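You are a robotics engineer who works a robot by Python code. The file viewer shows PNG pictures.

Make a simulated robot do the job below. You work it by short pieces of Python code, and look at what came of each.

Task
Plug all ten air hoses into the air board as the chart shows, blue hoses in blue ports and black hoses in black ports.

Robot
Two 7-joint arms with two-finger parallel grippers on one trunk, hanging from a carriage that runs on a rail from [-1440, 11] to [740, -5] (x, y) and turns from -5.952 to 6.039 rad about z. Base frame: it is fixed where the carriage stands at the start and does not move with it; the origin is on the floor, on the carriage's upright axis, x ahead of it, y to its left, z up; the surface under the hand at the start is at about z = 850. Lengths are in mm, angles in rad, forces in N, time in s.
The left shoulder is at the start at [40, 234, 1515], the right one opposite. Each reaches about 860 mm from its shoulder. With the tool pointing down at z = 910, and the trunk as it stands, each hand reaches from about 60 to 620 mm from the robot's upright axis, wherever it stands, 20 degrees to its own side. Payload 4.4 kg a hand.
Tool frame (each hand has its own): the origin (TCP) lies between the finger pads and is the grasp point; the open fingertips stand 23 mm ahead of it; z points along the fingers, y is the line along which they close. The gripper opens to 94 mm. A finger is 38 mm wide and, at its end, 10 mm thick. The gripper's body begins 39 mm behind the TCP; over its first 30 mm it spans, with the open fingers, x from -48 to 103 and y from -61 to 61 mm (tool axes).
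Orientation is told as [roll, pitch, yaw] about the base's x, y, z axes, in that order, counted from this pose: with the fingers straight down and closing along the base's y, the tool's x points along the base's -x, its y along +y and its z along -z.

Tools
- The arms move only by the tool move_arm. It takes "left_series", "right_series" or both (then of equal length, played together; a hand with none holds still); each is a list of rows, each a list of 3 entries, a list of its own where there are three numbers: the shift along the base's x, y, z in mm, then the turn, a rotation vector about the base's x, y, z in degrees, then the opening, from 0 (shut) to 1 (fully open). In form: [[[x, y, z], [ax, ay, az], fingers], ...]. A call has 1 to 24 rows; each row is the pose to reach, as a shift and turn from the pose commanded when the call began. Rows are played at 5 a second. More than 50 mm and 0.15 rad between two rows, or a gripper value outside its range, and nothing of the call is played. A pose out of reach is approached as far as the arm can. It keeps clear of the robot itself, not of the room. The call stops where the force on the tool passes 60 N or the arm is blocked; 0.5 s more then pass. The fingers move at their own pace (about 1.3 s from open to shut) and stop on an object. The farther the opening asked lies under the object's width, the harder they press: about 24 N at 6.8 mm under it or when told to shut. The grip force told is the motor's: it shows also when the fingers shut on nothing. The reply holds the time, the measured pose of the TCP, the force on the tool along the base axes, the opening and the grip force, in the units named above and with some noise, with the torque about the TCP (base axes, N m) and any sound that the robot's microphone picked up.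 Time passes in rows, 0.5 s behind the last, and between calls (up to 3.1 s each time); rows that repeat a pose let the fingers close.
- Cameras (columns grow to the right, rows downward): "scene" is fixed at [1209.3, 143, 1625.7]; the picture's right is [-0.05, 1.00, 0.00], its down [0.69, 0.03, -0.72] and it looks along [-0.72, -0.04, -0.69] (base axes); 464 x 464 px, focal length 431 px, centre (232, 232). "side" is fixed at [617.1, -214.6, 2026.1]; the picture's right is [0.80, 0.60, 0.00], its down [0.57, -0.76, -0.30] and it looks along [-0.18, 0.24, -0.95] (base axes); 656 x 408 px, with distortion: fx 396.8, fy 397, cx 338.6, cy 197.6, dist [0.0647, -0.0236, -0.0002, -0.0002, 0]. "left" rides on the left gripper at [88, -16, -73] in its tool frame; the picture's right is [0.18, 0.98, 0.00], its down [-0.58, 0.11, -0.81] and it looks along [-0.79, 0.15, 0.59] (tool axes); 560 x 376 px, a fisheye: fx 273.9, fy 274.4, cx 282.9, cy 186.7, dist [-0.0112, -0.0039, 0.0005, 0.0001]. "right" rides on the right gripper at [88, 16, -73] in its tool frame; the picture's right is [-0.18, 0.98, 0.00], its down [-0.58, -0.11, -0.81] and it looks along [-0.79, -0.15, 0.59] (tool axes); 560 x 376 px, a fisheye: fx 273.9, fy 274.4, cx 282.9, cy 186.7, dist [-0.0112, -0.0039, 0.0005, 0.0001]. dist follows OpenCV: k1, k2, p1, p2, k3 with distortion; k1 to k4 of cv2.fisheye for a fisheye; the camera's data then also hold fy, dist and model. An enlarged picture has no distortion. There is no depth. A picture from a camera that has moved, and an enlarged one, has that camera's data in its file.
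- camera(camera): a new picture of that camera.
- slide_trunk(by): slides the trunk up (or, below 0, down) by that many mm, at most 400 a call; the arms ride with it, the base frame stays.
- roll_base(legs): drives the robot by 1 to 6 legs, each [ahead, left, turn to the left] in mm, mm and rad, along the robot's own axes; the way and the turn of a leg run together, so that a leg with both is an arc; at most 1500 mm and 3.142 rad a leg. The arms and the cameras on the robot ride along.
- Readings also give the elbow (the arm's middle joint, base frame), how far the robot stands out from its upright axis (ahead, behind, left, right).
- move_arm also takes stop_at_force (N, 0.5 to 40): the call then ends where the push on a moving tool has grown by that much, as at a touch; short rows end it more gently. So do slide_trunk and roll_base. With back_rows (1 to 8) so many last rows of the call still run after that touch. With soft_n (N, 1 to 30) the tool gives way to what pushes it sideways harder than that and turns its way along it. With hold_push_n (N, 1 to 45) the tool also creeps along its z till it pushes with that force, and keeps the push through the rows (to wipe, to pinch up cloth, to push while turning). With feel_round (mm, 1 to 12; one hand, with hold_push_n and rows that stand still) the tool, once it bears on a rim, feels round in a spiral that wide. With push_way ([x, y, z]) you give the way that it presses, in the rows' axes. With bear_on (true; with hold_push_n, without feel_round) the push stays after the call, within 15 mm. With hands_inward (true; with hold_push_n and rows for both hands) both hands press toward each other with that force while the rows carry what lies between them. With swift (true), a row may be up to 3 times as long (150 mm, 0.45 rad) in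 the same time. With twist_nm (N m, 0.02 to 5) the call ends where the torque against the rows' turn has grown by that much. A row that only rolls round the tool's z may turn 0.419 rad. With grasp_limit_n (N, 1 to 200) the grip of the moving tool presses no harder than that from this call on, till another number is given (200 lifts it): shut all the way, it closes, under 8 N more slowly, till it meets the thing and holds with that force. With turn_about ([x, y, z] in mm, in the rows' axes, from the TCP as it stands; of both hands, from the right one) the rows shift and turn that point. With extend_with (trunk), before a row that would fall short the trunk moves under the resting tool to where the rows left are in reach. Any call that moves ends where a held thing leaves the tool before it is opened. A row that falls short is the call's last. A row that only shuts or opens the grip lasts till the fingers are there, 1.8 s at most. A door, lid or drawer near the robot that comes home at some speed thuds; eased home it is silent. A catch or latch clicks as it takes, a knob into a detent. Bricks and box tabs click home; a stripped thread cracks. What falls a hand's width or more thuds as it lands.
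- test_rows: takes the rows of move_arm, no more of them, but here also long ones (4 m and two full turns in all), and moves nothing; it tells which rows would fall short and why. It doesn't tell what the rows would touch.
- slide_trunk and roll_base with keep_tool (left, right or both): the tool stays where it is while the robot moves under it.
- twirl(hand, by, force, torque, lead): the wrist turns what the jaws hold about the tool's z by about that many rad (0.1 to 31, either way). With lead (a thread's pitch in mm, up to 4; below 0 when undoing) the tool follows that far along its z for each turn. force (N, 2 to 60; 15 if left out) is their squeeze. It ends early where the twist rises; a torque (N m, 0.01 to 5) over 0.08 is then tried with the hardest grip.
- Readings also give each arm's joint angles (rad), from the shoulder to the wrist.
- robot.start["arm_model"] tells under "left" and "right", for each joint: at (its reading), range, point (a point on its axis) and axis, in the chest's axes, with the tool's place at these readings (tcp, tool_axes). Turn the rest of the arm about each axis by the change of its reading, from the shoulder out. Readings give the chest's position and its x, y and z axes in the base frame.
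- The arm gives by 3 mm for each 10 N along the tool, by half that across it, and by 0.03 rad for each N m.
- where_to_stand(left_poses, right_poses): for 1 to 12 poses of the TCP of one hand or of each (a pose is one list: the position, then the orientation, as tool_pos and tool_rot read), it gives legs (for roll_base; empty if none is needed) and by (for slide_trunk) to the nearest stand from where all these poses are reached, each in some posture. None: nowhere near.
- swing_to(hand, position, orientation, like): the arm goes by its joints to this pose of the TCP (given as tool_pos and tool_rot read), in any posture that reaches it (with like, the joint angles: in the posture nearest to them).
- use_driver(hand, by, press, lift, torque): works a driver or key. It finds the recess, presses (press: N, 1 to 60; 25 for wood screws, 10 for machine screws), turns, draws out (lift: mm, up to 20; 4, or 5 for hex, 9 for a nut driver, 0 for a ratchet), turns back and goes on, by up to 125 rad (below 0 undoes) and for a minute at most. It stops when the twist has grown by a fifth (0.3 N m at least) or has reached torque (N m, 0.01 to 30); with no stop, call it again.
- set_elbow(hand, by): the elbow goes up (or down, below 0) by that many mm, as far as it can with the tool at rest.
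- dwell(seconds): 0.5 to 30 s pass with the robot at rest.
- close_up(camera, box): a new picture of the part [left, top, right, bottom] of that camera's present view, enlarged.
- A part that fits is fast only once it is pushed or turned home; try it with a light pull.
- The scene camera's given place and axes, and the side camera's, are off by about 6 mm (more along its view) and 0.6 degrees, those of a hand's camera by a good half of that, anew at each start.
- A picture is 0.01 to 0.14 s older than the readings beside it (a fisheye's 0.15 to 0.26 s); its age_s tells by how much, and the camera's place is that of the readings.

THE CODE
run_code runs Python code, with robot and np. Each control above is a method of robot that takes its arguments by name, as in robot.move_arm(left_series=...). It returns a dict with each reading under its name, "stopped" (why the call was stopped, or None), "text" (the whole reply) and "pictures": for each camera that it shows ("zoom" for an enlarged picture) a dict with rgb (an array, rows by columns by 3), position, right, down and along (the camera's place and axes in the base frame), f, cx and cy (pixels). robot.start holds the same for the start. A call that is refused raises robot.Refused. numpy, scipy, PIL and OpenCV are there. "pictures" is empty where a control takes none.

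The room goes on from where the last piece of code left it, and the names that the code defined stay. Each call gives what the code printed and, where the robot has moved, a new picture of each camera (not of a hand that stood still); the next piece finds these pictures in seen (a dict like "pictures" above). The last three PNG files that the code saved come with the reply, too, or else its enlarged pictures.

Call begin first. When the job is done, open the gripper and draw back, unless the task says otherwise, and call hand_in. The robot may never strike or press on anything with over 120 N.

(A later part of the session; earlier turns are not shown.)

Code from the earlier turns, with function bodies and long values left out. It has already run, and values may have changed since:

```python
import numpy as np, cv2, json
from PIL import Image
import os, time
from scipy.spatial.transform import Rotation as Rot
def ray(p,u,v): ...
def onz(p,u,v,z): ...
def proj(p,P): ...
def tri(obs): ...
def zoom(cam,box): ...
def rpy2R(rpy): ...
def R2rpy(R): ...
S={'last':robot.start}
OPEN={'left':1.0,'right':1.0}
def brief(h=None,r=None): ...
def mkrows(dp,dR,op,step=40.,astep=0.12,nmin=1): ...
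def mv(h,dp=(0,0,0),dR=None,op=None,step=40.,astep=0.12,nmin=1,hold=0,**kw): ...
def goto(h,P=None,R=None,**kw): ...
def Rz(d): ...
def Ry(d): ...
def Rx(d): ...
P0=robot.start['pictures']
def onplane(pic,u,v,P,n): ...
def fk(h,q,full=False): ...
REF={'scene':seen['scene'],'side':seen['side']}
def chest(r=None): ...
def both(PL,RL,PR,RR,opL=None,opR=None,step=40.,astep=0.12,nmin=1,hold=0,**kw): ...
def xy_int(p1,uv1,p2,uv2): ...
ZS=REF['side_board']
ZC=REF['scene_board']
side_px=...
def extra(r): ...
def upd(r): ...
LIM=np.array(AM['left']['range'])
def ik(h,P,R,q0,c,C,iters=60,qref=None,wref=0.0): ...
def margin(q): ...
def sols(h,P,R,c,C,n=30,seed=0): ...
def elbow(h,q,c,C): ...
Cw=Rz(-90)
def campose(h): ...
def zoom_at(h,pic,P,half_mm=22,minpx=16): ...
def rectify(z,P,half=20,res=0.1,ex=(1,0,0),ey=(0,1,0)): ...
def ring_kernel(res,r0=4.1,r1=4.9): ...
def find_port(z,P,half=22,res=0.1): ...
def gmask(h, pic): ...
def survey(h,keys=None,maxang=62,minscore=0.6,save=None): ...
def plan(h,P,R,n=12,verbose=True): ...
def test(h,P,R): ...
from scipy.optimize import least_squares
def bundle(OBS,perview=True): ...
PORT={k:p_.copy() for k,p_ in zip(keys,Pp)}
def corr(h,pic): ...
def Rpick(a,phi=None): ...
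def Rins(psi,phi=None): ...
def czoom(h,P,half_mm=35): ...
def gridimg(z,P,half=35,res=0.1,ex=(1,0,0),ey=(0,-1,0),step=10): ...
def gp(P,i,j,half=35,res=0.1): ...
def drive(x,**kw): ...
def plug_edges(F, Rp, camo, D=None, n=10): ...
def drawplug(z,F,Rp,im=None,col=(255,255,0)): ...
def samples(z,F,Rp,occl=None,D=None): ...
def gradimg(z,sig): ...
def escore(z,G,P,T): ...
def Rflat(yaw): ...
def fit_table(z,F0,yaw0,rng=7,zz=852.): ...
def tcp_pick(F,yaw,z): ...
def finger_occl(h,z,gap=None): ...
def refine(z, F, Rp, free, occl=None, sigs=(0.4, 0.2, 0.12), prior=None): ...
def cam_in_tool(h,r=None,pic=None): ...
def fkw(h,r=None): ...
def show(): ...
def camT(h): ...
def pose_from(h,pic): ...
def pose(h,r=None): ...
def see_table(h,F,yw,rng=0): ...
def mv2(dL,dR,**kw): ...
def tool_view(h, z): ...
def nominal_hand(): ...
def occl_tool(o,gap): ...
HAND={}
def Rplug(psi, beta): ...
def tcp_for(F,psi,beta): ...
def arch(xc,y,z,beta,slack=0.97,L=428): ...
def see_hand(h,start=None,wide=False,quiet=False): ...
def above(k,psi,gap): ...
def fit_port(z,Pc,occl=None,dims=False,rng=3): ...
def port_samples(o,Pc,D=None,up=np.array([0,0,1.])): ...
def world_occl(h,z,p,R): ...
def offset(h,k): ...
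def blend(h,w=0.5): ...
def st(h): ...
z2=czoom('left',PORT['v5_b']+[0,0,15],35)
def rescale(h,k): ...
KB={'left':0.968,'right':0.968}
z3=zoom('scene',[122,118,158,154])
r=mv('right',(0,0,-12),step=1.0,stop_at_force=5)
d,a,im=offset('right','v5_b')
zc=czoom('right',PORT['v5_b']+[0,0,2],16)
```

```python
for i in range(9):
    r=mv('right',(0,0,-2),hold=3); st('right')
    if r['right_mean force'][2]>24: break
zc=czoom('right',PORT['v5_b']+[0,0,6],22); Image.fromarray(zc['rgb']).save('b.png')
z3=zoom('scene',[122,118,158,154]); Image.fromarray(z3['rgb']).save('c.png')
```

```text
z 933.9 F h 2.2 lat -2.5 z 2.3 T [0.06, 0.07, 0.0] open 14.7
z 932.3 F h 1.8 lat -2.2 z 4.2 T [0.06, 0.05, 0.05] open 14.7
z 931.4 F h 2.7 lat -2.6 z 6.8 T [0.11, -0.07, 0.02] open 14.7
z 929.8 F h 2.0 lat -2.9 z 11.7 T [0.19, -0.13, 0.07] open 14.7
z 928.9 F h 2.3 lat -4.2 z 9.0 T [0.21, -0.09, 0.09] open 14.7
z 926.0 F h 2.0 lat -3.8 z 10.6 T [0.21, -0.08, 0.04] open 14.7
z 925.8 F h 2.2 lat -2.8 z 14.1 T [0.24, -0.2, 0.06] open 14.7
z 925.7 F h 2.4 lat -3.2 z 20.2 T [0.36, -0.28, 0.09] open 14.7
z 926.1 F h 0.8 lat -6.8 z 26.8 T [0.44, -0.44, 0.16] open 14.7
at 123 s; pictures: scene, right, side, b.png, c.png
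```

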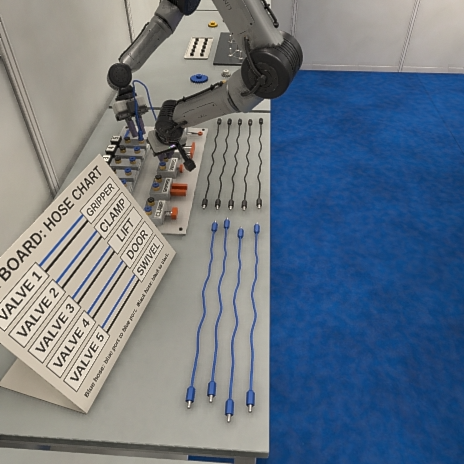

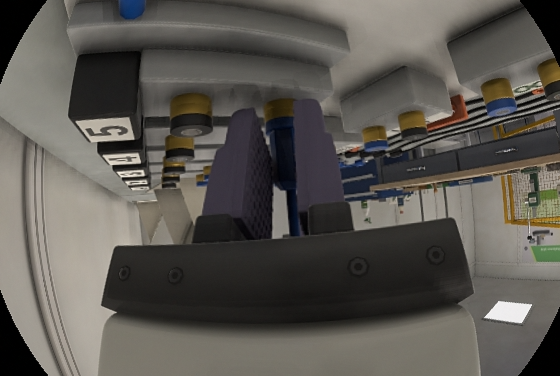

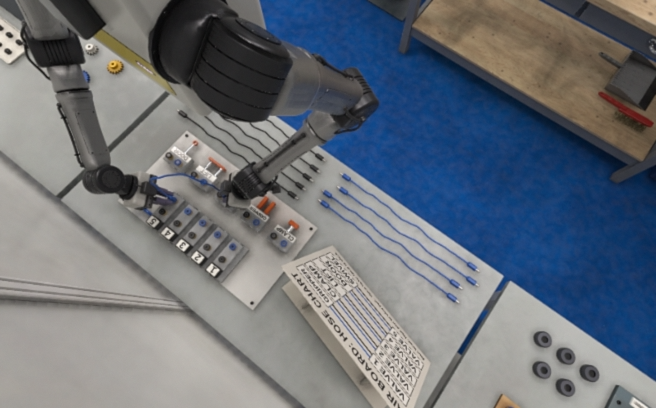

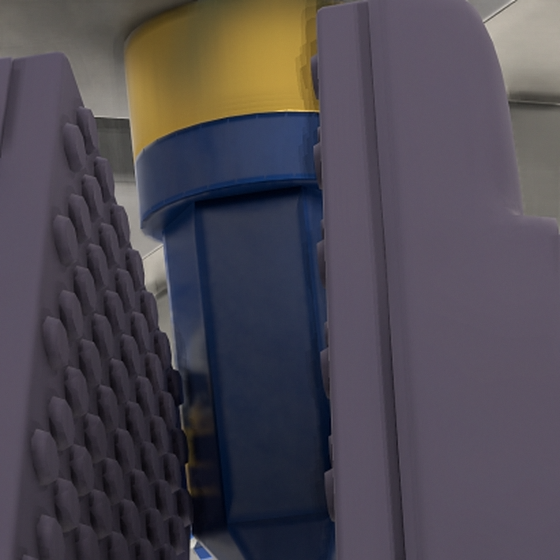

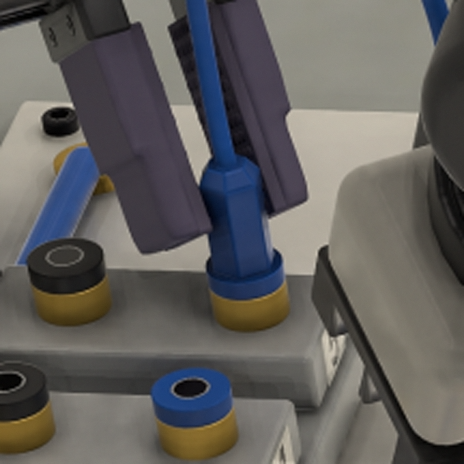

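```python
print([k for k in r.keys()])
BASEKEYS=set(r.keys())|set(robot.start.keys())
def extra(r):
    for l in r['text'].split('\n'):
        k=l.split(':')[0]
        if k in BASEKEYS and k!='stopped': continue
        if l.startswith('at ') or 'joints allow' in l or 'mean force' in l: continue
        print('  >>',l)
for dz in (7,2,1.5,1.5):
    r=mv('right',(0,0,dz),hold=3,step=3); st('right')
    if r['right_mean force'][2]<-4.5: break
zc=czoom('right',PORT['v5_b']+[0,0,6],22); Image.fromarray(zc['rgb']).save('b.png')
```

```text
['stopped', 'text', 'time', 'left_tool_pos', 'left_tool_rot', 'left_ft_force', 'left_mean force', 'left_wrist_torque', 'left_opening', 'left_finger_force', 'left_joint angles', 'left_elbow', 'right_tool_pos', 'right_tool_rot', 'right_ft_force', 'right_mean force', 'right_wrist_torque', 'right_opening', 'right_finger_force', 'right_joint angles', 'right_elbow', "right joints allow a turn about the tool's z of", 'trunk travel left (down, up)', 'robot x, y, heading', 'stands out', 'chest position', 'chest axes', 'pictures']
z 926.2 F h 2.7 lat -1.4 z 4.0 T [0.12, -0.06, 0.02] open 14.7
z 926.2 F h 3.0 lat -1.1 z 0.8 T [0.05, -0.01, 0.0] open 14.7
z 926.6 F h 3.2 lat 2.0 z -4.0 T [-0.09, 0.07, -0.02] open 14.7
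z 927.1 F h 2.5 lat 2.2 z -7.0 T [-0.17, 0.17, -0.05] open 14.7
at 127 s; pictures: scene, side, b.png
```

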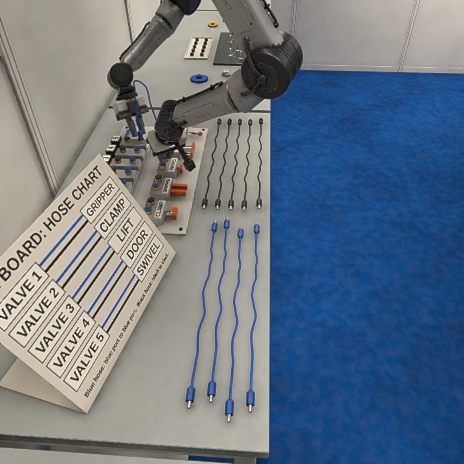

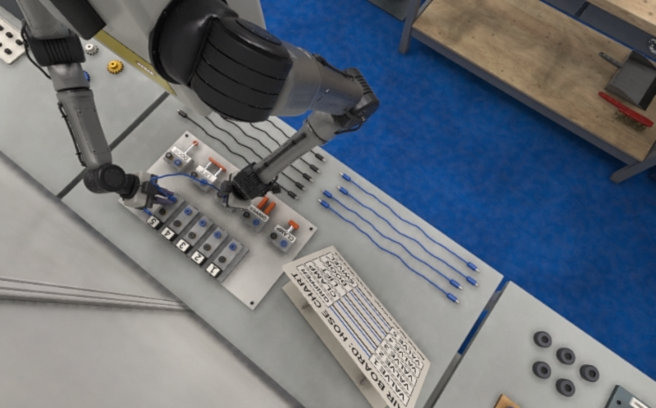

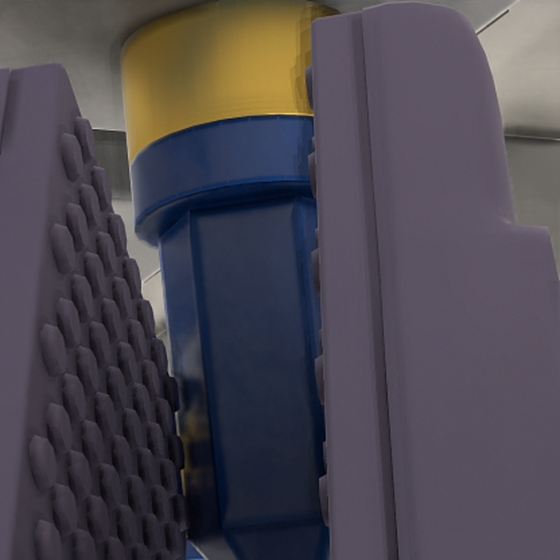

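```python
r=mv('right',(0,0,-8),hold=3,step=2); st('right')
r=mv('right',(0,0,4.5),hold=3,step=2); st('right')
Image.fromarray(see_hand('left')).save('a.png'); blend('left'); rescale('left',KB['left']); print(HAND['left'][0])
d,a,im=offset('left','swivel_b')
r=mv('left',d+[0,0,3],step=4,hold=2)
d,a,im=offset('left','swivel_b')
if np.hypot(d[0],d[1])>0.6:
    r=mv('left',[d[0],d[1],0],hold=2); d,a,im=offset('left','swivel_b')
r=mv('left',(0,0,-12),step=1.0,stop_at_force=5); st('left')
d,a,im2=offset('left','swivel_b')
zc=czoom('left',PORT['swivel_b']+[0,0,2],16); Image.fromarray(np.hstack([im,zc['rgb']])).save('b.png')
```

```text
z 925.7 F h 2.5 lat -2.2 z 14.5 T [0.21, -0.16, 0.04] open 14.7
z 926.3 F h 2.5 lat -1.8 z 2.0 T [0.02, -0.03, 0.01] open 14.7
left F [-6.67  0.68 30.89] tip [ 0.75  0.68 42.76] phi 32.0 roll 0.7 0.67
left F [-7.58  0.8  32.15] tip [-0.17  0.8  44.03] phi 32.0 roll -3.2 0.666
left F [-7.51  0.78 32.07] tip [-0.11  0.78 43.96] phi 31.9 roll -3.1 0.665
[-4.13  0.18 27.31]
left swivel_b port seen [1.52 1.2  0.24] 0.76 tip->port h -2.46 lat -1.07 z -15.97 lean [-0.15  0.18]
left swivel_b port seen [ 0.73  1.83 -0.66] 0.76 tip->port h -0.17 lat -0.25 z -3.23 lean [-0.25  0.12]
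  >> stopped in row 7 (left hand): the force on the tool changed by as much as was asked; the commanded pose now lies on the row's line, as far along as the tool got
STOPPED stopped in row 7 (left hand): the force on the tool changed by as much as was asked; the commanded pose now lies on the row's line, as far along as the tool got
z 940.1 F h 0.5 lat -0.3 z 0.4 T [-0.01, 0.02, -0.01] open 14.6
left swivel_b port seen [ 2.13 -0.12 -0.14] 0.77 tip->port h -0.45 lat 0.55 z -0.45 lean [-0.17  0.2 ]
at 133 s; pictures: scene, left, side, a.png, b.png
```

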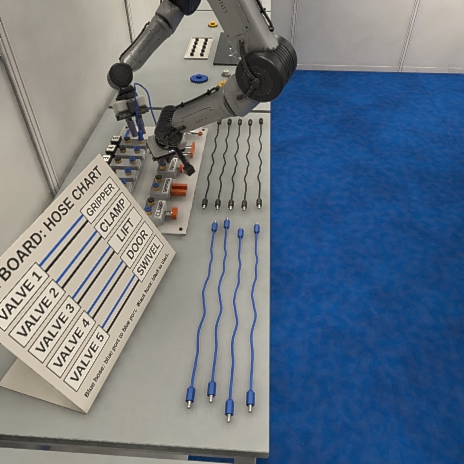

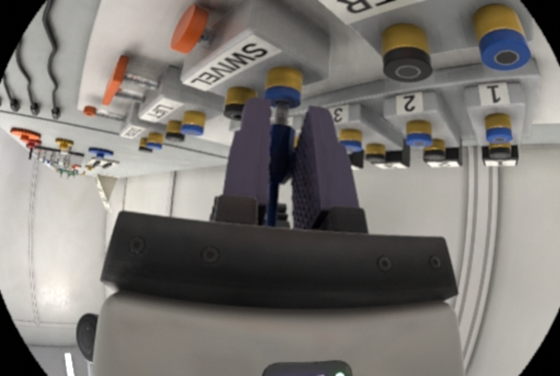

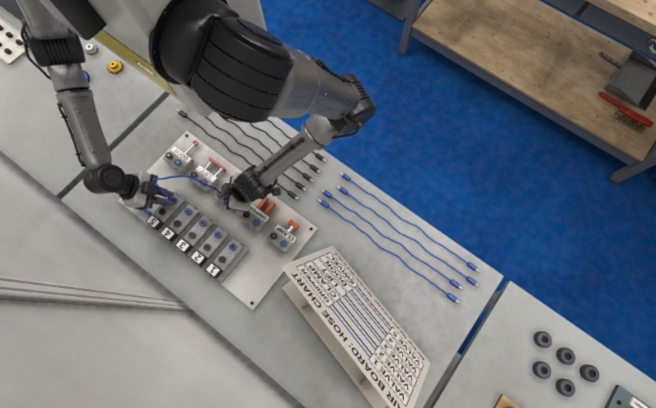

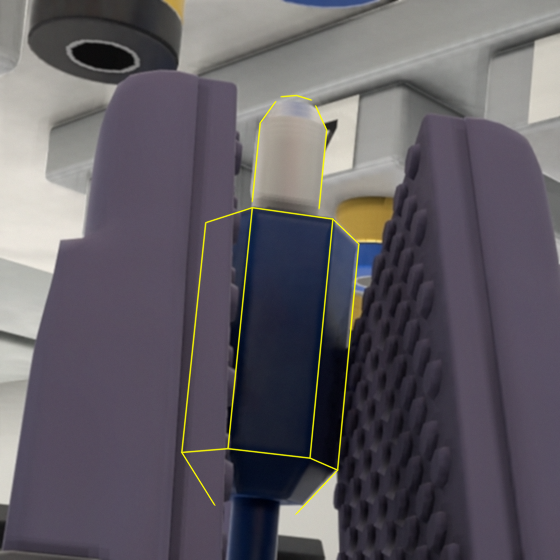

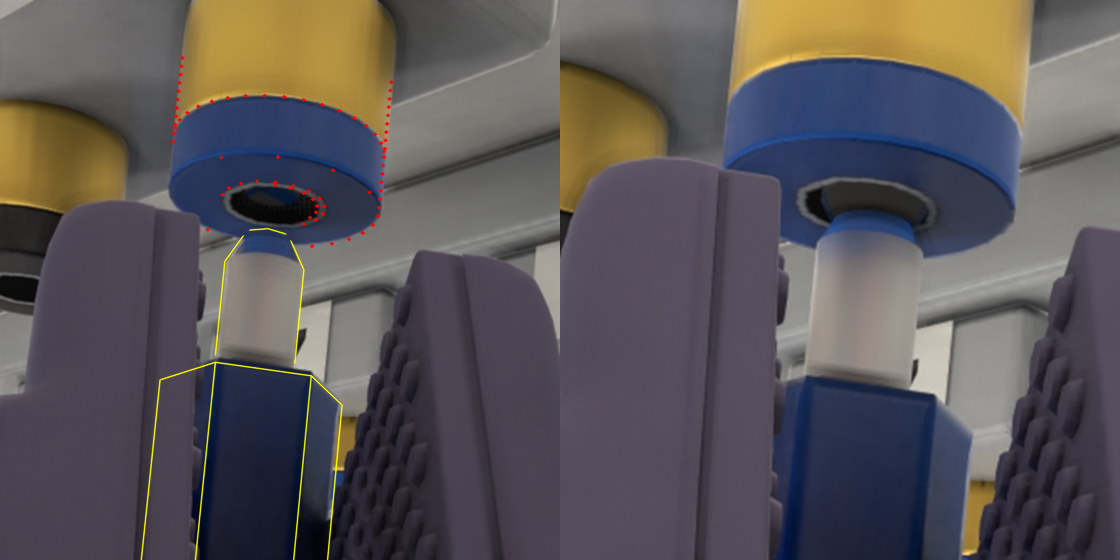

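```python
def hdir(h):
    R=pose(h)[1]; hd=R[:,0].copy(); hd[2]=0; return hd/np.linalg.norm(hd)
rescale('left',1.02)
r=mv('left',(0,0,2.5),hold=1)
d,a,im=offset('left','swivel_b')
r=mv('left',[d[0],d[1],0],hold=2); d,a,im=offset('left','swivel_b')
r=upd(robot.move_arm(left_series=[[[0,0,0],[0,0,0],0.0]]*3,hold_push_n=22,push_way=[0,0,-1],feel_round=3)); st('left'); print(r['time'])
zc=czoom('left',PORT['swivel_b']+[0,0,6],22); Image.fromarray(np.hstack([im,zc['rgb']])).save('b.png')
```

```text
left swivel_b port seen [1.82 0.47 0.93] 0.76 tip->port h 1.50 lat 0.29 z -0.21 lean [-0.09  0.19]
left swivel_b port seen [ 0.74  0.8  -0.23] 0.76 tip->port h 0.49 lat -0.32 z -1.21 lean [-0.21  0.11]
  >> the left tool went since the first touch: [1.1, 0.8, -9.0]
  >> heard: snap
  >> stopped in row 3 (left hand): it sank and bears again, or is held from two sides; the commanded pose is now the measured one
z 924.2 F h -1.5 lat 0.2 z 0.7 T [-0.03, 0.01, -0.02] open 14.6
139.1
at 139 s; pictures: scene, left, side, b.png
```

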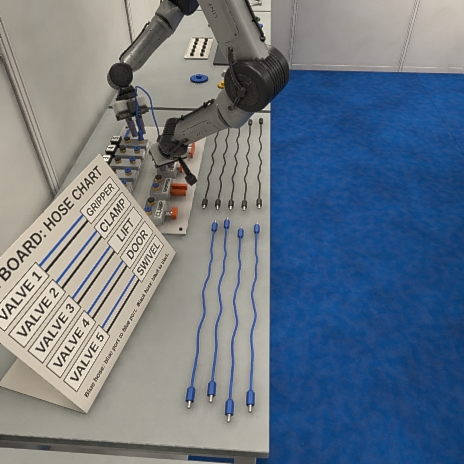

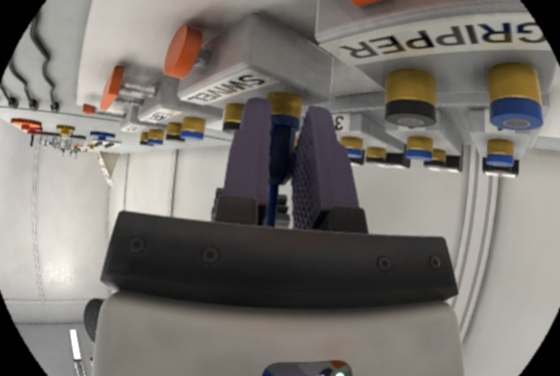

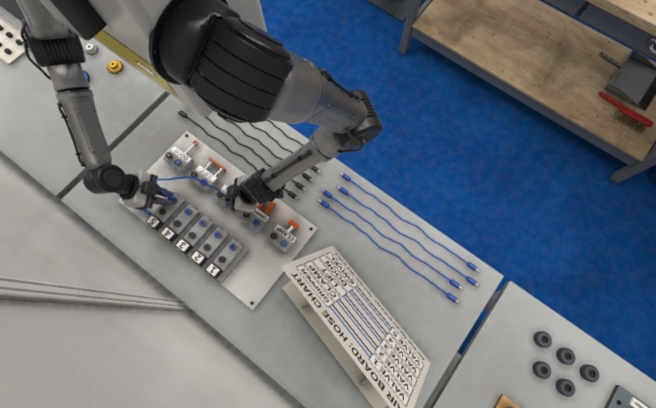

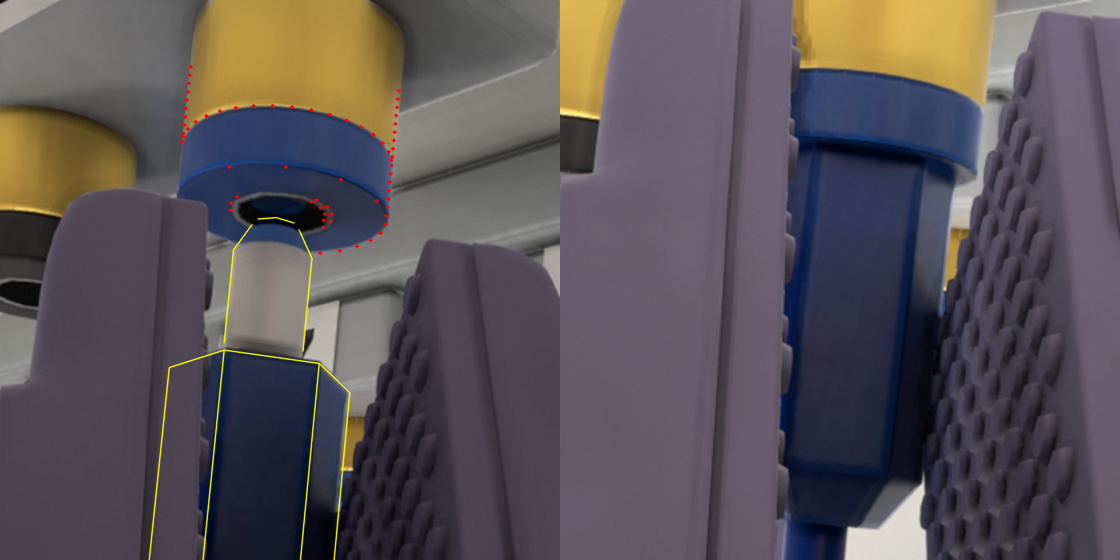

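```python
def pulltest(h,lim=5.5):
    z0=pose(h)[0][2]; tot=0
    for dz in (2,1.2,1.2,1.2):
        r=mv(h,(0,0,dz),hold=3,step=3); tot+=dz
        if r[h+'_mean force'][2]<-lim: break
    print(h,'pull',r[h+'_mean force'][2],'rise',round(pose(h)[0][2]-z0,1),'cmd',tot)
    ok=r[h+'_mean force'][2]<-lim
    r=mv(h,(0,0,-tot-3),hold=2,step=2); f=r[h+'_mean force'][2]
    r=mv(h,(0,0,max(0,(f-1)*0.3)),hold=2); print('   repress',f,'rest',r[h+'_mean force'])
    return ok
pulltest('left')
def port_in_tool(h,k):
    pic=campose(h); zraw=zoom_at(h,pic,PORT[k]+[0,0,4],24); p,R=pose_from(h,zraw); z=corr(h,zraw)
    oc=occl_tool(R.T@(z['position']-p),S['last'][h+'_opening'])
    X,D,sc,im=fit_port(z,PORT[k],lambda P: oc((P-p)@R)|((P[:,2]>PORT[k][2]-1)&(np.linalg.norm((P-PORT[k])[:,:2],axis=1)<8))|((P-PORT[k])@(z['position']-PORT[k])<-200))
    print(h,'port in tool',R.T@(X-p),'from table',R.T@(PORT[k]-p),'HAND',HAND[h][0],round(sc,2)); return im
r=both(None,None,None,None,opL=0.26,opR=0.26,hold=4); brief()
Image.fromarray(np.hstack([port_in_tool('left','swivel_b'),port_in_tool('right','v5_b')])).save('a.png')
```

```text
left pull -7.17 rise 1.1 cmd 2
   repress 7.19 rest [0.66, 0.7, 1.98]
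left t 143.4 pos [177.0, -117.4, 924.0] rot [0.0, -0.662, -2.528] F [0.7, -0.1, 0.2] T [0.04, 0.0, 0.03] open 24.7 gf 0.0 
   q [-0.579, 0.197, -0.49, 1.531, 0.492, -0.37, -0.883] elb [402.7, 134.3, 1267.4] stop None
right t 143.4 pos [4.6, -237.2, 926.1] rot [-0.005, -0.554, 0.607] F [-0.1, -0.5, 0.6] T [0.03, -0.04, 0.03] open 24.5 gf 0.1 
   q [0.143, 0.442, -1.058, 1.342, 1.042, -0.997, -1.649] elb [-266.5, -104.9, 1249.2] stop None
left port in tool [-5.29  0.7  29.02] from table [-8.03 -0.41 30.09] HAND [-5.74  0.5  29.56] 0.79
right port in tool [-5.71 -0.22 30.62] from table [-4.95  0.11 28.79] HAND [-4.36  0.21 27.66] 0.8
at 143 s; pictures: scene, right, left, side, a.png
```

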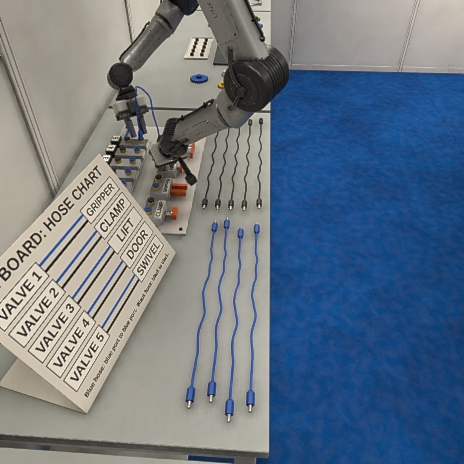

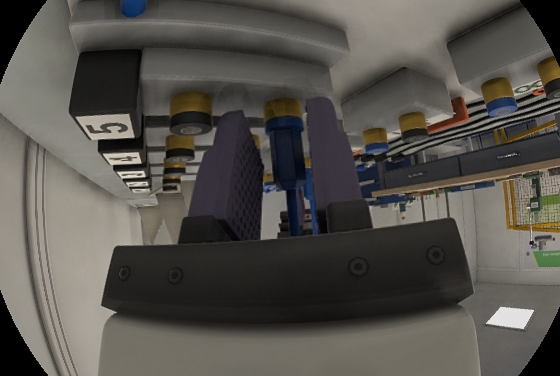

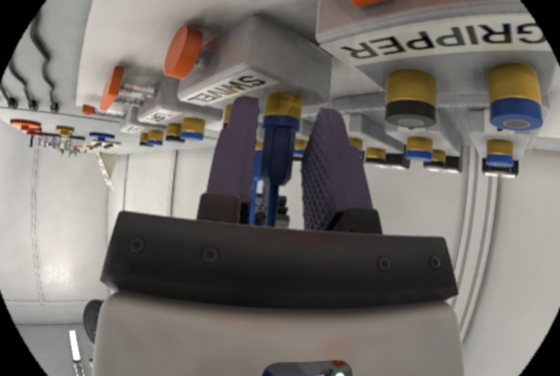

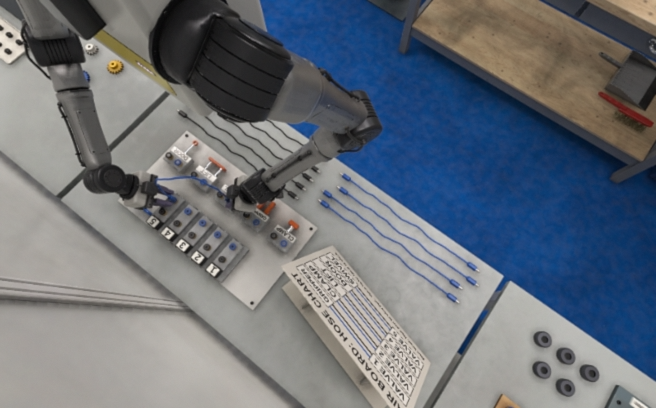

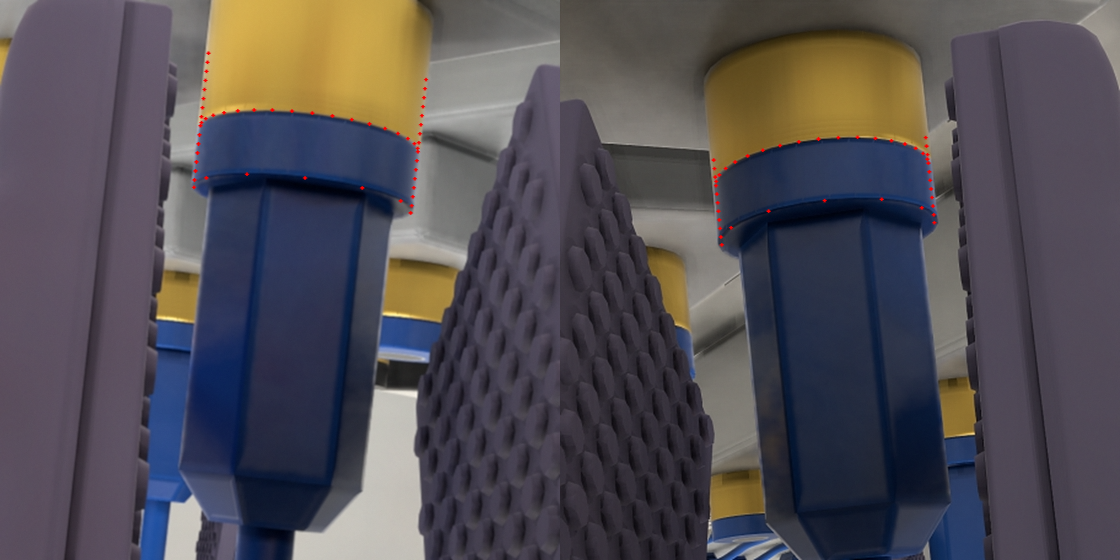

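```python
r=mv2(hdir('left')*30+[0,0,20],hdir('right')*30+[0,0,20],step=10)
r=mv2(hdir('left')*40+[0,0,80],hdir('right')*40+[0,0,80],step=25)
r=both((300,30,1060),Rplug(0,60),(-130,-120,1060),Rplug(180,70),hold=2); brief()
a=zoom('scene',[90,60,230,200]); b=zoom('side',[110,120,330,320])
```

```text
left t 148.3 pos [301.6, 32.2, 1058.5] rot [-0.001, -0.031, -3.137] F [-0.8, -0.9, -0.5] T [0.01, -0.01, 0.0] open 24.7 gf 0.1 
   q [-1.068, 0.372, -0.391, 2.178, -0.166, -1.072, -0.976] elb [463.2, 255.1, 1398.6] stop None
right t 148.3 pos [-132.3, -118.3, 1062.1] rot [0.0, -0.212, 0.004] F [-0.8, -0.7, -0.4] T [0.01, 0.0, 0.01] open 24.5 gf 0.0 
   q [-0.386, 0.942, -0.827, 2.176, 0.372, -1.028, -0.571] elb [-417.0, 33.5, 1364.9] stop None
at 148 s; pictures: scene, right, left, side, 541_zoom.png, 542_zoom.png
```

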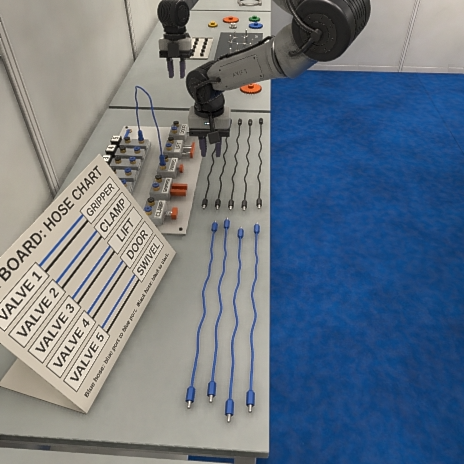

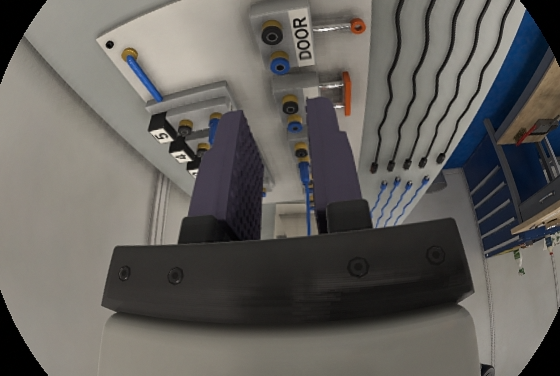

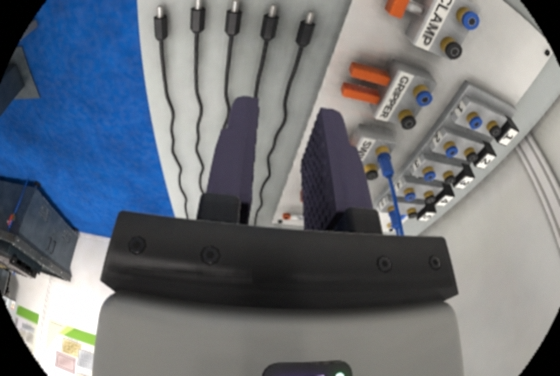

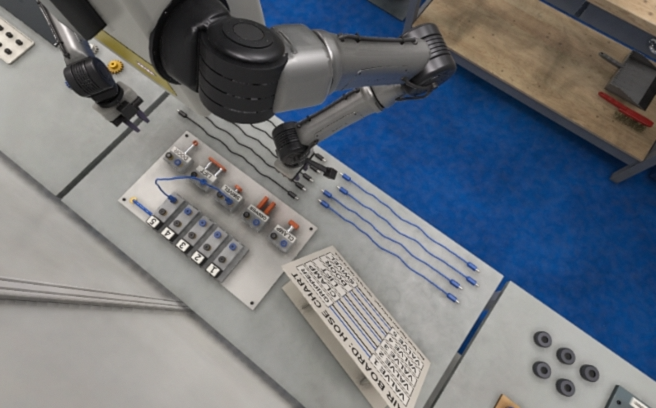

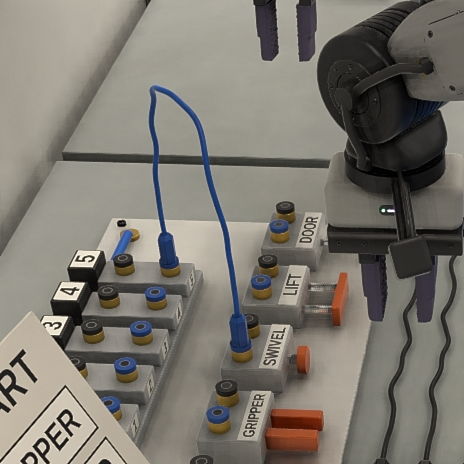

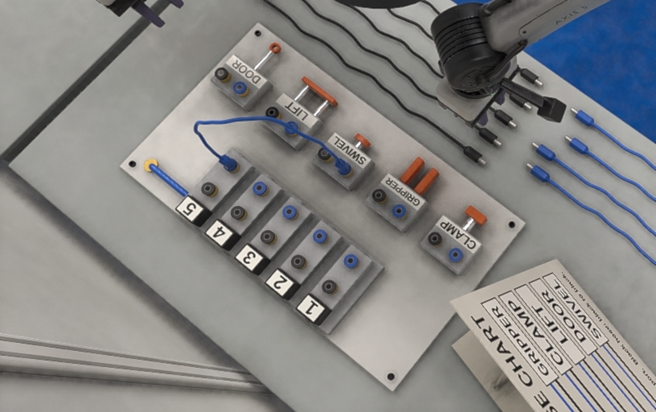

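```python
# calibrate fixed cameras on port rings from the reference close-ups
def calib_fixed(z,guess):
    obs=[]
    for k,uv in guess.items():
        P=onz(z,*uv,PORT[k][2]); X,sc,im=find_port(z,P,half=12,res=0.1)
        if sc>0.3: obs.append((PORT[k],proj(z,X),sc))
    Cm=np.array([z['right'],z['down'],z['along']]).T
    def mk(x,z=z):
        p=dict(z); p['position']=z['position']+x[:3]; p['right'],p['down'],p['along']=(Rot.from_rotvec(x[3:]/1000).as_matrix()@Cm).T; return p
    s=least_squares(lambda x:np.r_[np.concatenate([(proj(mk(x),P)-uv)/0.4 for P,uv,_ in obs]),x[:3]/10,x[3:]/12],np.zeros(6),loss='soft_l1')
    print(len(obs),s.x,np.abs(s.fun[:-6]).mean()*0.4); return s.x
scene_px={'door_k':(307,44),'door_b':(300,64),'lift_k':(289,101),'lift_b':(281,124),'swivel_k':(267,165),'swivel_b':(259,191),'gripper_k':(244,238),'gripper_b':(235,267),'clamp_k':(217,319),'clamp_b':(207,352),'v5_b':(182,102),'v5_k':(133,100),'v4_b':(167,136),'v4_k':(117,135),'v3_b':(151,173),'v3_k':(99,172),'v2_b':(135,213)}
FIX={'side':calib_fixed(ZS,side_px),'scene':calib_fixed(ZC,scene_px)}
def fcorr(cam,z):
    x=FIX[cam]; Cm=np.array([z['right'],z['down'],z['along']]).T; p=dict(z); p['position']=z['position']+x[:3]; p['right'],p['down'],p['along']=(Rot.from_rotvec(x[3:]/1000).as_matrix()@Cm).T; return p
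za=czoom('right',(21,-305,905),40); zb=fcorr('scene',zoom('scene',[100,125,140,165])); zc=fcorr('side',zoom('side',[135,195,185,240]))
Image.fromarray(za['rgb']).save('a.png');Image.fromarray(zb['rgb']).save('b.png');Image.fromarray(zc['rgb']).save('c.png')
print('chart top',tri([(fcorr('side',ZS),451,300),(fcorr('scene',ZC),35,156)]))
print('chart bot',tri([(fcorr('side',ZS),558,258),(fcorr('scene',REF['scene']),176,253)]), tri([(fcorr('scene',P0['scene']),88,413),(fcorr('side',P0['side']),431,364)]),onz(fcorr('side',ZS),452,345,850))
```

```text
20 [ 0.71  5.34  4.75 -4.61 -3.17 -0.16] 0.05985512686887127
17 [-4.33 -2.07 -5.63 -4.5  10.42 13.61] 0.066375196744239
chart top (array([ 439.9 , -190.03, 1117.29]), [np.float64(0.5779541096582387), np.float64(0.5779541096583164)])
chart bot (array([474.64, -45.17, 858.81]), [np.float64(0.5754024266387543), np.float64(0.5754024266386794)]) (array([ 880.03, -142.12,  857.76]), [np.float64(1.6853136906753239), np.float64(1.6853136906752844)]) [ 428.61 -231.68  850.  ]
at 148 s; pictures: a.png, b.png, c.png
```

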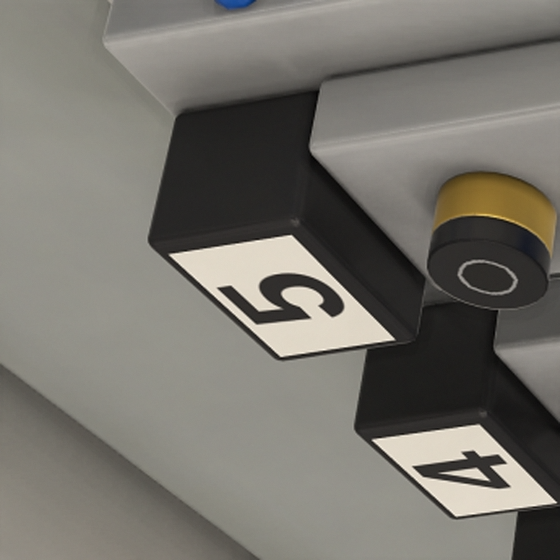

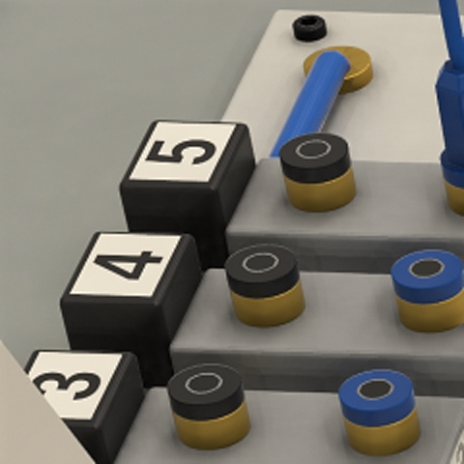

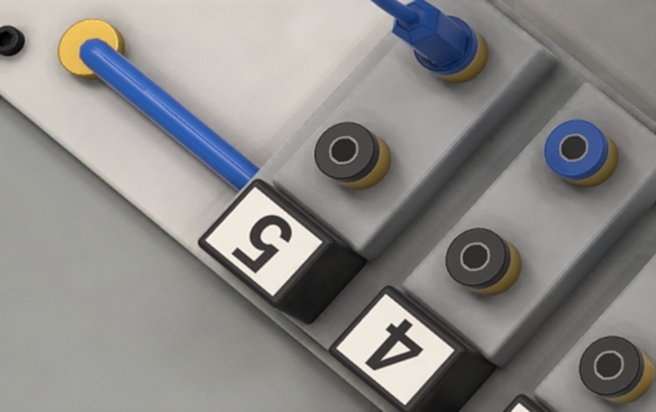

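```python
for a_,b_,c_ in [((291,235),(235,124),(258,188)),((396,341),(210,181),(322,237)),((282,358),(129,178),(273,296)),((167,253),(156,121),(207,244))]:
    print(tri([(za,*a_),(zb,*b_),(zc,*c_)]))
print('valve body top',tri([(zb,229,234),(zc,364,254)]))
from scipy.spatial import cKDTree
def bez(A,B,L=430,n=40,tA=np.array([0,0,1.]),tB=np.array([0,0,1.])):
    t=np.linspace(0,1,n)[:,None]; lo,hi=1,600
    d=(B-A); u=d/np.linalg.norm(d); s=np.linalg.norm(d)
    for i in range(14):
        hc=(lo+hi)/2
        Q=(1-t)**3*A+3*t*(1-t)**2*(A+tA*hc)+3*t*t*(1-t)*(B+tB*hc)+t**3*B
        if np.linalg.norm(np.diff(Q,axis=0),axis=1).sum()>L: hi=hc
        else: lo=hc
    return Q
DONE=[('v5_b','swivel_b')]
def hose_pts(done=None):
    P=[]
    for a,b in (DONE if done is None else done):
        P.append(bez(PORT[a]+[0,0,29],PORT[b]+[0,0,29],425))
    return np.vstack(P) if P else np.zeros((0,3))
def plug_pts(done=None):
    P=[]
    for ab in (DONE if done is None else done):
        for k in ab: P+= [PORT[k]+[0,0,z] for z in (5,14,22)]
    return np.array(P)
ct=np.array([440,-190,1119.]); cb=np.array([475,-44,852.]); cl=np.array([428,-232,852.]); cd=np.array([405,-97,0.])
uu=np.linspace(0,1,22); CH=np.array([cb+(ct-cb)*a+cd*b for a in uu for b in np.linspace(0,1,24)]+[cl+(ct-cl)*a*0.6 for a in uu])
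Q=hose_pts(); print(Q[:,2].max())
im=seen['scene']['rgb'].copy(); z=fcorr('scene',zoom('scene',[90,60,230,200])); im=z['rgb'].copy()
for uv in proj(z,Q): cv2.circle(im,(int(uv[0]),int(uv[1])),2,(255,0,0),-1)
z2=fcorr('side',zoom('side',[110,120,330,320])); im2=z2['rgb'].copy()
for uv in proj(z2,Q): cv2.circle(im2,(int(uv[0]),int(uv[1])),2,(255,0,0),-1)
Image.fromarray(im).save('a.png'); Image.fromarray(im2).save('b.png')
```

```text
(array([   7.1 , -295.95,  903.17]), [np.float64(0.09809233187777318), np.float64(0.1564422551435111), np.float64(0.22388941535695273)])
(array([  35.98, -295.32,  903.62]), [np.float64(0.43184985215277855), np.float64(0.9464406411207575), np.float64(0.9193098645345131)])
(array([  36.59, -317.84,  903.45]), [np.float64(0.3325285661267262), np.float64(0.2918671308876587), np.float64(0.48542576463083675)])
(array([   7.01, -318.36,  903.  ]), [np.float64(0.30406767492019404), np.float64(0.31611809743840763), np.float64(0.26292000505300356)])
valve body top (array([  42.36, -291.65,  889.81]), [np.float64(0.4270012636616444), np.float64(0.4270012636616135)])
1111.022967015345
at 148 s; pictures: a.png, b.png
```

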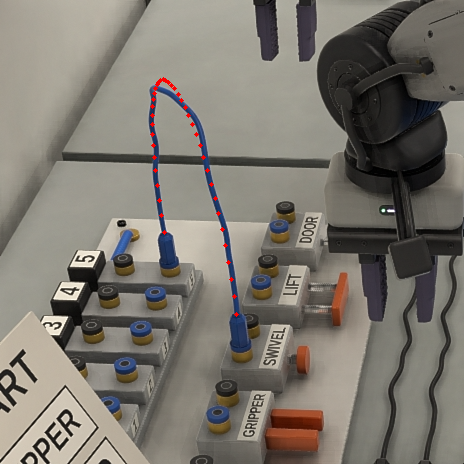

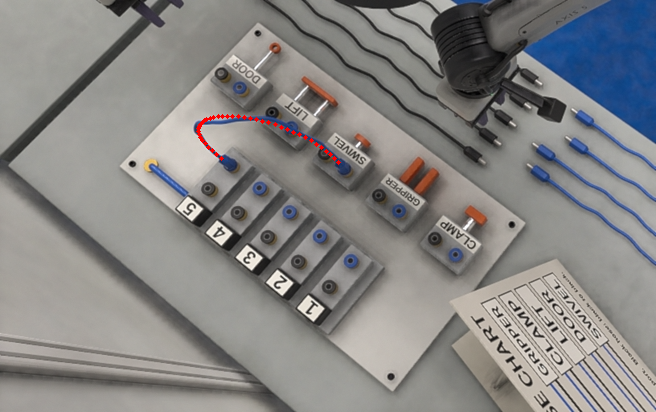

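```python
def boxd(P,lo,hi):
    d=np.maximum(np.array(lo)-P,P-np.array(hi)); return np.linalg.norm(np.maximum(d,0),axis=1)+np.minimum(d.max(1),0)
def capd(P,A,B,rA,rB=None):
    rB=rA if rB is None else rB; d=B-A; t=np.clip((P-A)@d/max(d@d,1e-9),0,1); return np.linalg.norm(P-A-t[:,None]*d,axis=1)-(rA+(rB-rA)*t)
def gboxes(h,gap=24):
    cy=-16 if h=='left' else 16
    return {'fing':((-19,-gap/2-14,-38),(19,gap/2+14,23)),'body':((-27,-56,-98),(27,56,-37)),'sbox':((-48,-18,-80),(-26,18,-44)),'cam':((86,cy-16,-96),(118,cy+16,-62)),'brk':((27,min(0,cy)-7,-114),(105,max(0,cy)+7,-80))}
def armparts(h,q,c,C):
    p,R,pts,axs=fk(h,q,True); pts=c+pts@C.T; axs=axs@C.T; p=c+C@p; R=C@R
    caps={'flange':(p-R[:,2]*100,pts[5],38,38),'wrist':(pts[5]-axs[5]*15,pts[5]+axs[5]*15,47,47),'fore':(pts[5],pts[4],36,48),'fore2':(pts[4],pts[3],52,60),'elbow':(pts[3]-axs[3]*15,pts[3]+axs[3]*15,68,68),'upper':(pts[3],pts[1],58,62)}
    return p,R,caps
CORN=np.array([[i,j,k] for i in (0,1) for j in (0,1) for k in (0,1)])
def clear(h,q,c,C,sets):
    p,R,caps=armparts(h,q,c,C); out={}
    for name,P in sets.items():
        if len(P)==0: out[name]=(999,''); continue
        Pl=(P-p)@R; ds={k:boxd(Pl,*b).min() for k,b in gboxes(h).items()}; ds.update({k:capd(P,*v).min() for k,v in caps.items()})
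        k=min(ds,key=ds.get); out[name]=(ds[k],k)
    ys={k:(p+(np.array(b[0])+CORN*(np.array(b[1])-np.array(b[0])))@R.T)[:,1].min() for k,b in gboxes(h).items()}
    ys.update({k:min(v[0][1]-v[2],v[1][1]-v[3]) for k,v in caps.items()}); k=min(ys,key=ys.get); out['wall']=(ys[k]+440,k)
    return out
def armpts(h,q,c,C):
    p,R,caps=armparts(h,q,c,C); P=[p+(np.array(b[0])+CORN*(np.array(b[1])-np.array(b[0])))@R.T for b in gboxes(h).values()]
    return np.vstack(P),caps
def armarm(qL,qR,c,C):
    PL,cL=armpts('left',qL,c,C); PR,cR=armpts('right',qR,c,C); m=999
    for k,v in cL.items():
        m=min(m,capd(PR,*v).min())
        for k2,w in cR.items():
            t=np.linspace(0,1,6)[:,None]; m=min(m,(capd(w[0]+t*(w[1]-w[0]),*v)-max(w[2],w[3])).min())
    for k2,w in cR.items(): m=min(m,capd(PL,*w).min())
    return min(m,np.linalg.norm(PL[:,None]-PR[None],axis=2).min())
def dense(W,step=30,astep=0.09):
    # W: list of {'left':(P,R),'right':(P,R)}
    out=[]
    for A,B in zip(W[:-1],W[1:]):
        n=1; D={}
        for h in A:
            dp=B[h][0]-A[h][0]; rv=Rot.from_matrix(B[h][1]@A[h][1].T).as_rotvec(); D[h]=(dp,rv)
            n=max(n,int(np.ceil(np.linalg.norm(dp)/step)),int(np.ceil(np.linalg.norm(rv)/astep)))
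        for i in range(1,n+1):
            out.append({h:(A[h][0]+D[h][0]*i/n,Rot.from_rotvec(D[h][1]*i/n).as_matrix()@A[h][1]) for h in A})
    return out
def simulate(W,q0,c,C,done=None,step=40,astep=0.15,verbose=True):
    sets={'hose':hose_pts(done),'plug':plug_pts(done),'chart':CH}; q=dict(q0); worst={}
    path=dense(W,step,astep)
    def note(k,v,info):
        if k not in worst or v<worst[k][0]: worst[k]=(round(float(v),2),info)
    for i,s in enumerate(path):
        for h in s:
            q[h],e=ik(h,*s[h],q[h],c,C,iters=12); note('ikerr',-e,(h,i)); m=np.minimum(q[h]-LIM[:,0],LIM[:,1]-q[h]); note('joint',m.min(),(h,i,int(m.argmin())+1))
            for k,(d,part) in clear(h,q[h],c,C,sets).items(): note(k,d,(h,i,part))
            # camera against own forearm
            p,R,caps=armparts(h,q[h],c,C); b=gboxes(h)['cam']; note('self',capd(p+(np.array(b[0])+CORN*(np.array(b[1])-np.array(b[0])))@R.T,*caps['fore']).min(),(h,i))
        note('arms',armarm(q['left'],q['right'],c,C),i)
    if verbose: print(len(path),worst); print('   q',q['left'],q['right'])
    return worst,q
def curq(): return {h:np.array(S['last'][h+'_joint angles']) for h in ('left','right')}
def curW(): return {h:pose(h) for h in ('left','right')}
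def run_path(W,step=30,astep=0.09,hold=1,**kw):
    path=dense(W,step,astep); path+=[path[-1]]*hold; base=W[0]
    for i in range(0,len(path),24):
        ch=path[i:i+24]; a={}
        for h in base:
            a[h+'_series']=[[(s[h][0]-base[h][0]).tolist(),np.degrees(Rot.from_matrix(s[h][1]@base[h][1].T).as_rotvec()).tolist(),float(OPEN[h])] for s in ch]
        r=upd(robot.move_arm(**a,**kw)); base=ch[-1]
        if r['stopped'] or 'out of reach' in r['text']: print('PATH ENDED EARLY',i); return False
    return True
def mkW(L,R): return {'left':L,'right':R}
def archW(xc,y,z,beta,slack=0.97):
    a=arch(xc,y,z,beta,slack); return mkW(a[:2],a[2:])
def route(xc,kL,psiL,kR,psiR,zhi=1165,y0=20):
    W=[archW(xc,45,1000,45),archW(xc,y0,1040,75,0.9)]
    zL=PORT[kL][2]+14; 
    W.append(mkW(tcp_for((xc+125,-10,zhi),0,90),tcp_for((xc-125,-10,zhi),180,90)))
    for t in (0.5,1):
        W.append(mkW(tcp_for(np.array([xc+125,-10,zhi])*(1-t)+t*np.r_[PORT[kL][:2],zhi],psiL*t,90),tcp_for(np.array([xc-125,-10,zhi])*(1-t)+t*np.r_[PORT[kR][:2],zhi],180+(psiR-180)*t,90)))
    W.append(mkW(above(kL,psiL,-14),above(kR,psiR,-14))); return W
Q45={'left':np.array([-1.035,0.271,-0.447,2.049,-0.494,-1.171,-0.86]),'right':np.array([-0.918,0.499,-0.644,2.056,-0.431,-1.264,-0.618])}
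t0=time.time()
for xc,kL,pL,kR,pR in [(260,'gripper_b',80,'v1_b',250),(300,'clamp_b',80,'v2_b',225),(0,'v4_b',-45,'door_b',125),(90,'v3_b',-65,'lift_b',110)]:
    print(kL,kR); simulate(route(xc,kL,pL,kR,pR),Q45,np.array([xc,0,1630.]),Cw)
print(time.time()-t0)
```

```text
gripper_b v1_b
25 {'ikerr': (-47.38, ('left', 24)), 'joint': (0.0, ('left', 14, 1)), 'hose': (34.97, ('right', 24, 'fore')), 'plug': (89.86, ('left', 23, 'fing')), 'chart': (109.69, ('left', 24, 'body')), 'wall': (49.46, ('right', 24, 'brk')), 'self': (57.27, ('right', 13)), 'arms': (56.93, 16)}
   q [-0.65 -0.4   0.02  1.25 -0.77 -0.08  0.18] [ 0.31  0.08 -1.15  0.87  0.95 -1.21 -2.16]
clamp_b v2_b
25 {'ikerr': (-23.95, ('left', 17)), 'joint': (0.0, ('left', 14, 1)), 'hose': (8.16, ('right', 24, 'fore')), 'plug': (76.11, ('right', 24, 'fing')), 'chart': (33.63, ('left', 23, 'body')), 'wall': (78.96, ('right', 17, 'wrist')), 'self': (61.69, ('right', 0)), 'arms': (151.04, 17)}
   q [-0.68 -0.32 -0.01  1.36 -0.21 -0.14 -0.23] [ 0.15  0.36 -0.98  1.13  1.05 -1.08 -1.96]
v4_b door_b
23 {'ikerr': (-0.0, ('right', 22)), 'joint': (0.08, ('left', 8, 4)), 'hose': (23.51, ('left', 17, 'fing')), 'plug': (38.01, ('left', 22, 'fing')), 'chart': (123.25, ('left', 20, 'fore2')), 'wall': (79.88, ('left', 15, 'wrist')), 'self': (59.12, ('left', 13)), 'arms': (145.32, 15)}
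   q [ 0.09  0.26 -0.83  1.11  0.91 -1.15 -1.98] [-0.59  0.03 -0.41  1.39 -0.13 -0.29 -0.2 ]
v3_b lift_b
25 {'ikerr': (-0.0, ('right', 24)), 'joint': (0.08, ('right', 17, 1)), 'hose': (47.26, ('right', 19, 'fing')), 'plug': (77.19, ('right', 24, 'fing')), 'chart': (82.22, ('left', 22, 'fore2')), 'wall': (55.15, ('left', 17, 'brk')), 'self': (59.24, ('left', 13)), 'arms': (108.66, 24)}
   q [ 0.21  0.16 -0.98  0.98  0.87 -1.25 -2.17] [-0.65 -0.2  -0.2   1.35 -0.39 -0.2  -0.03]
2.3714072704315186
at 148 s; pictures: none, as the robot has not moved
```

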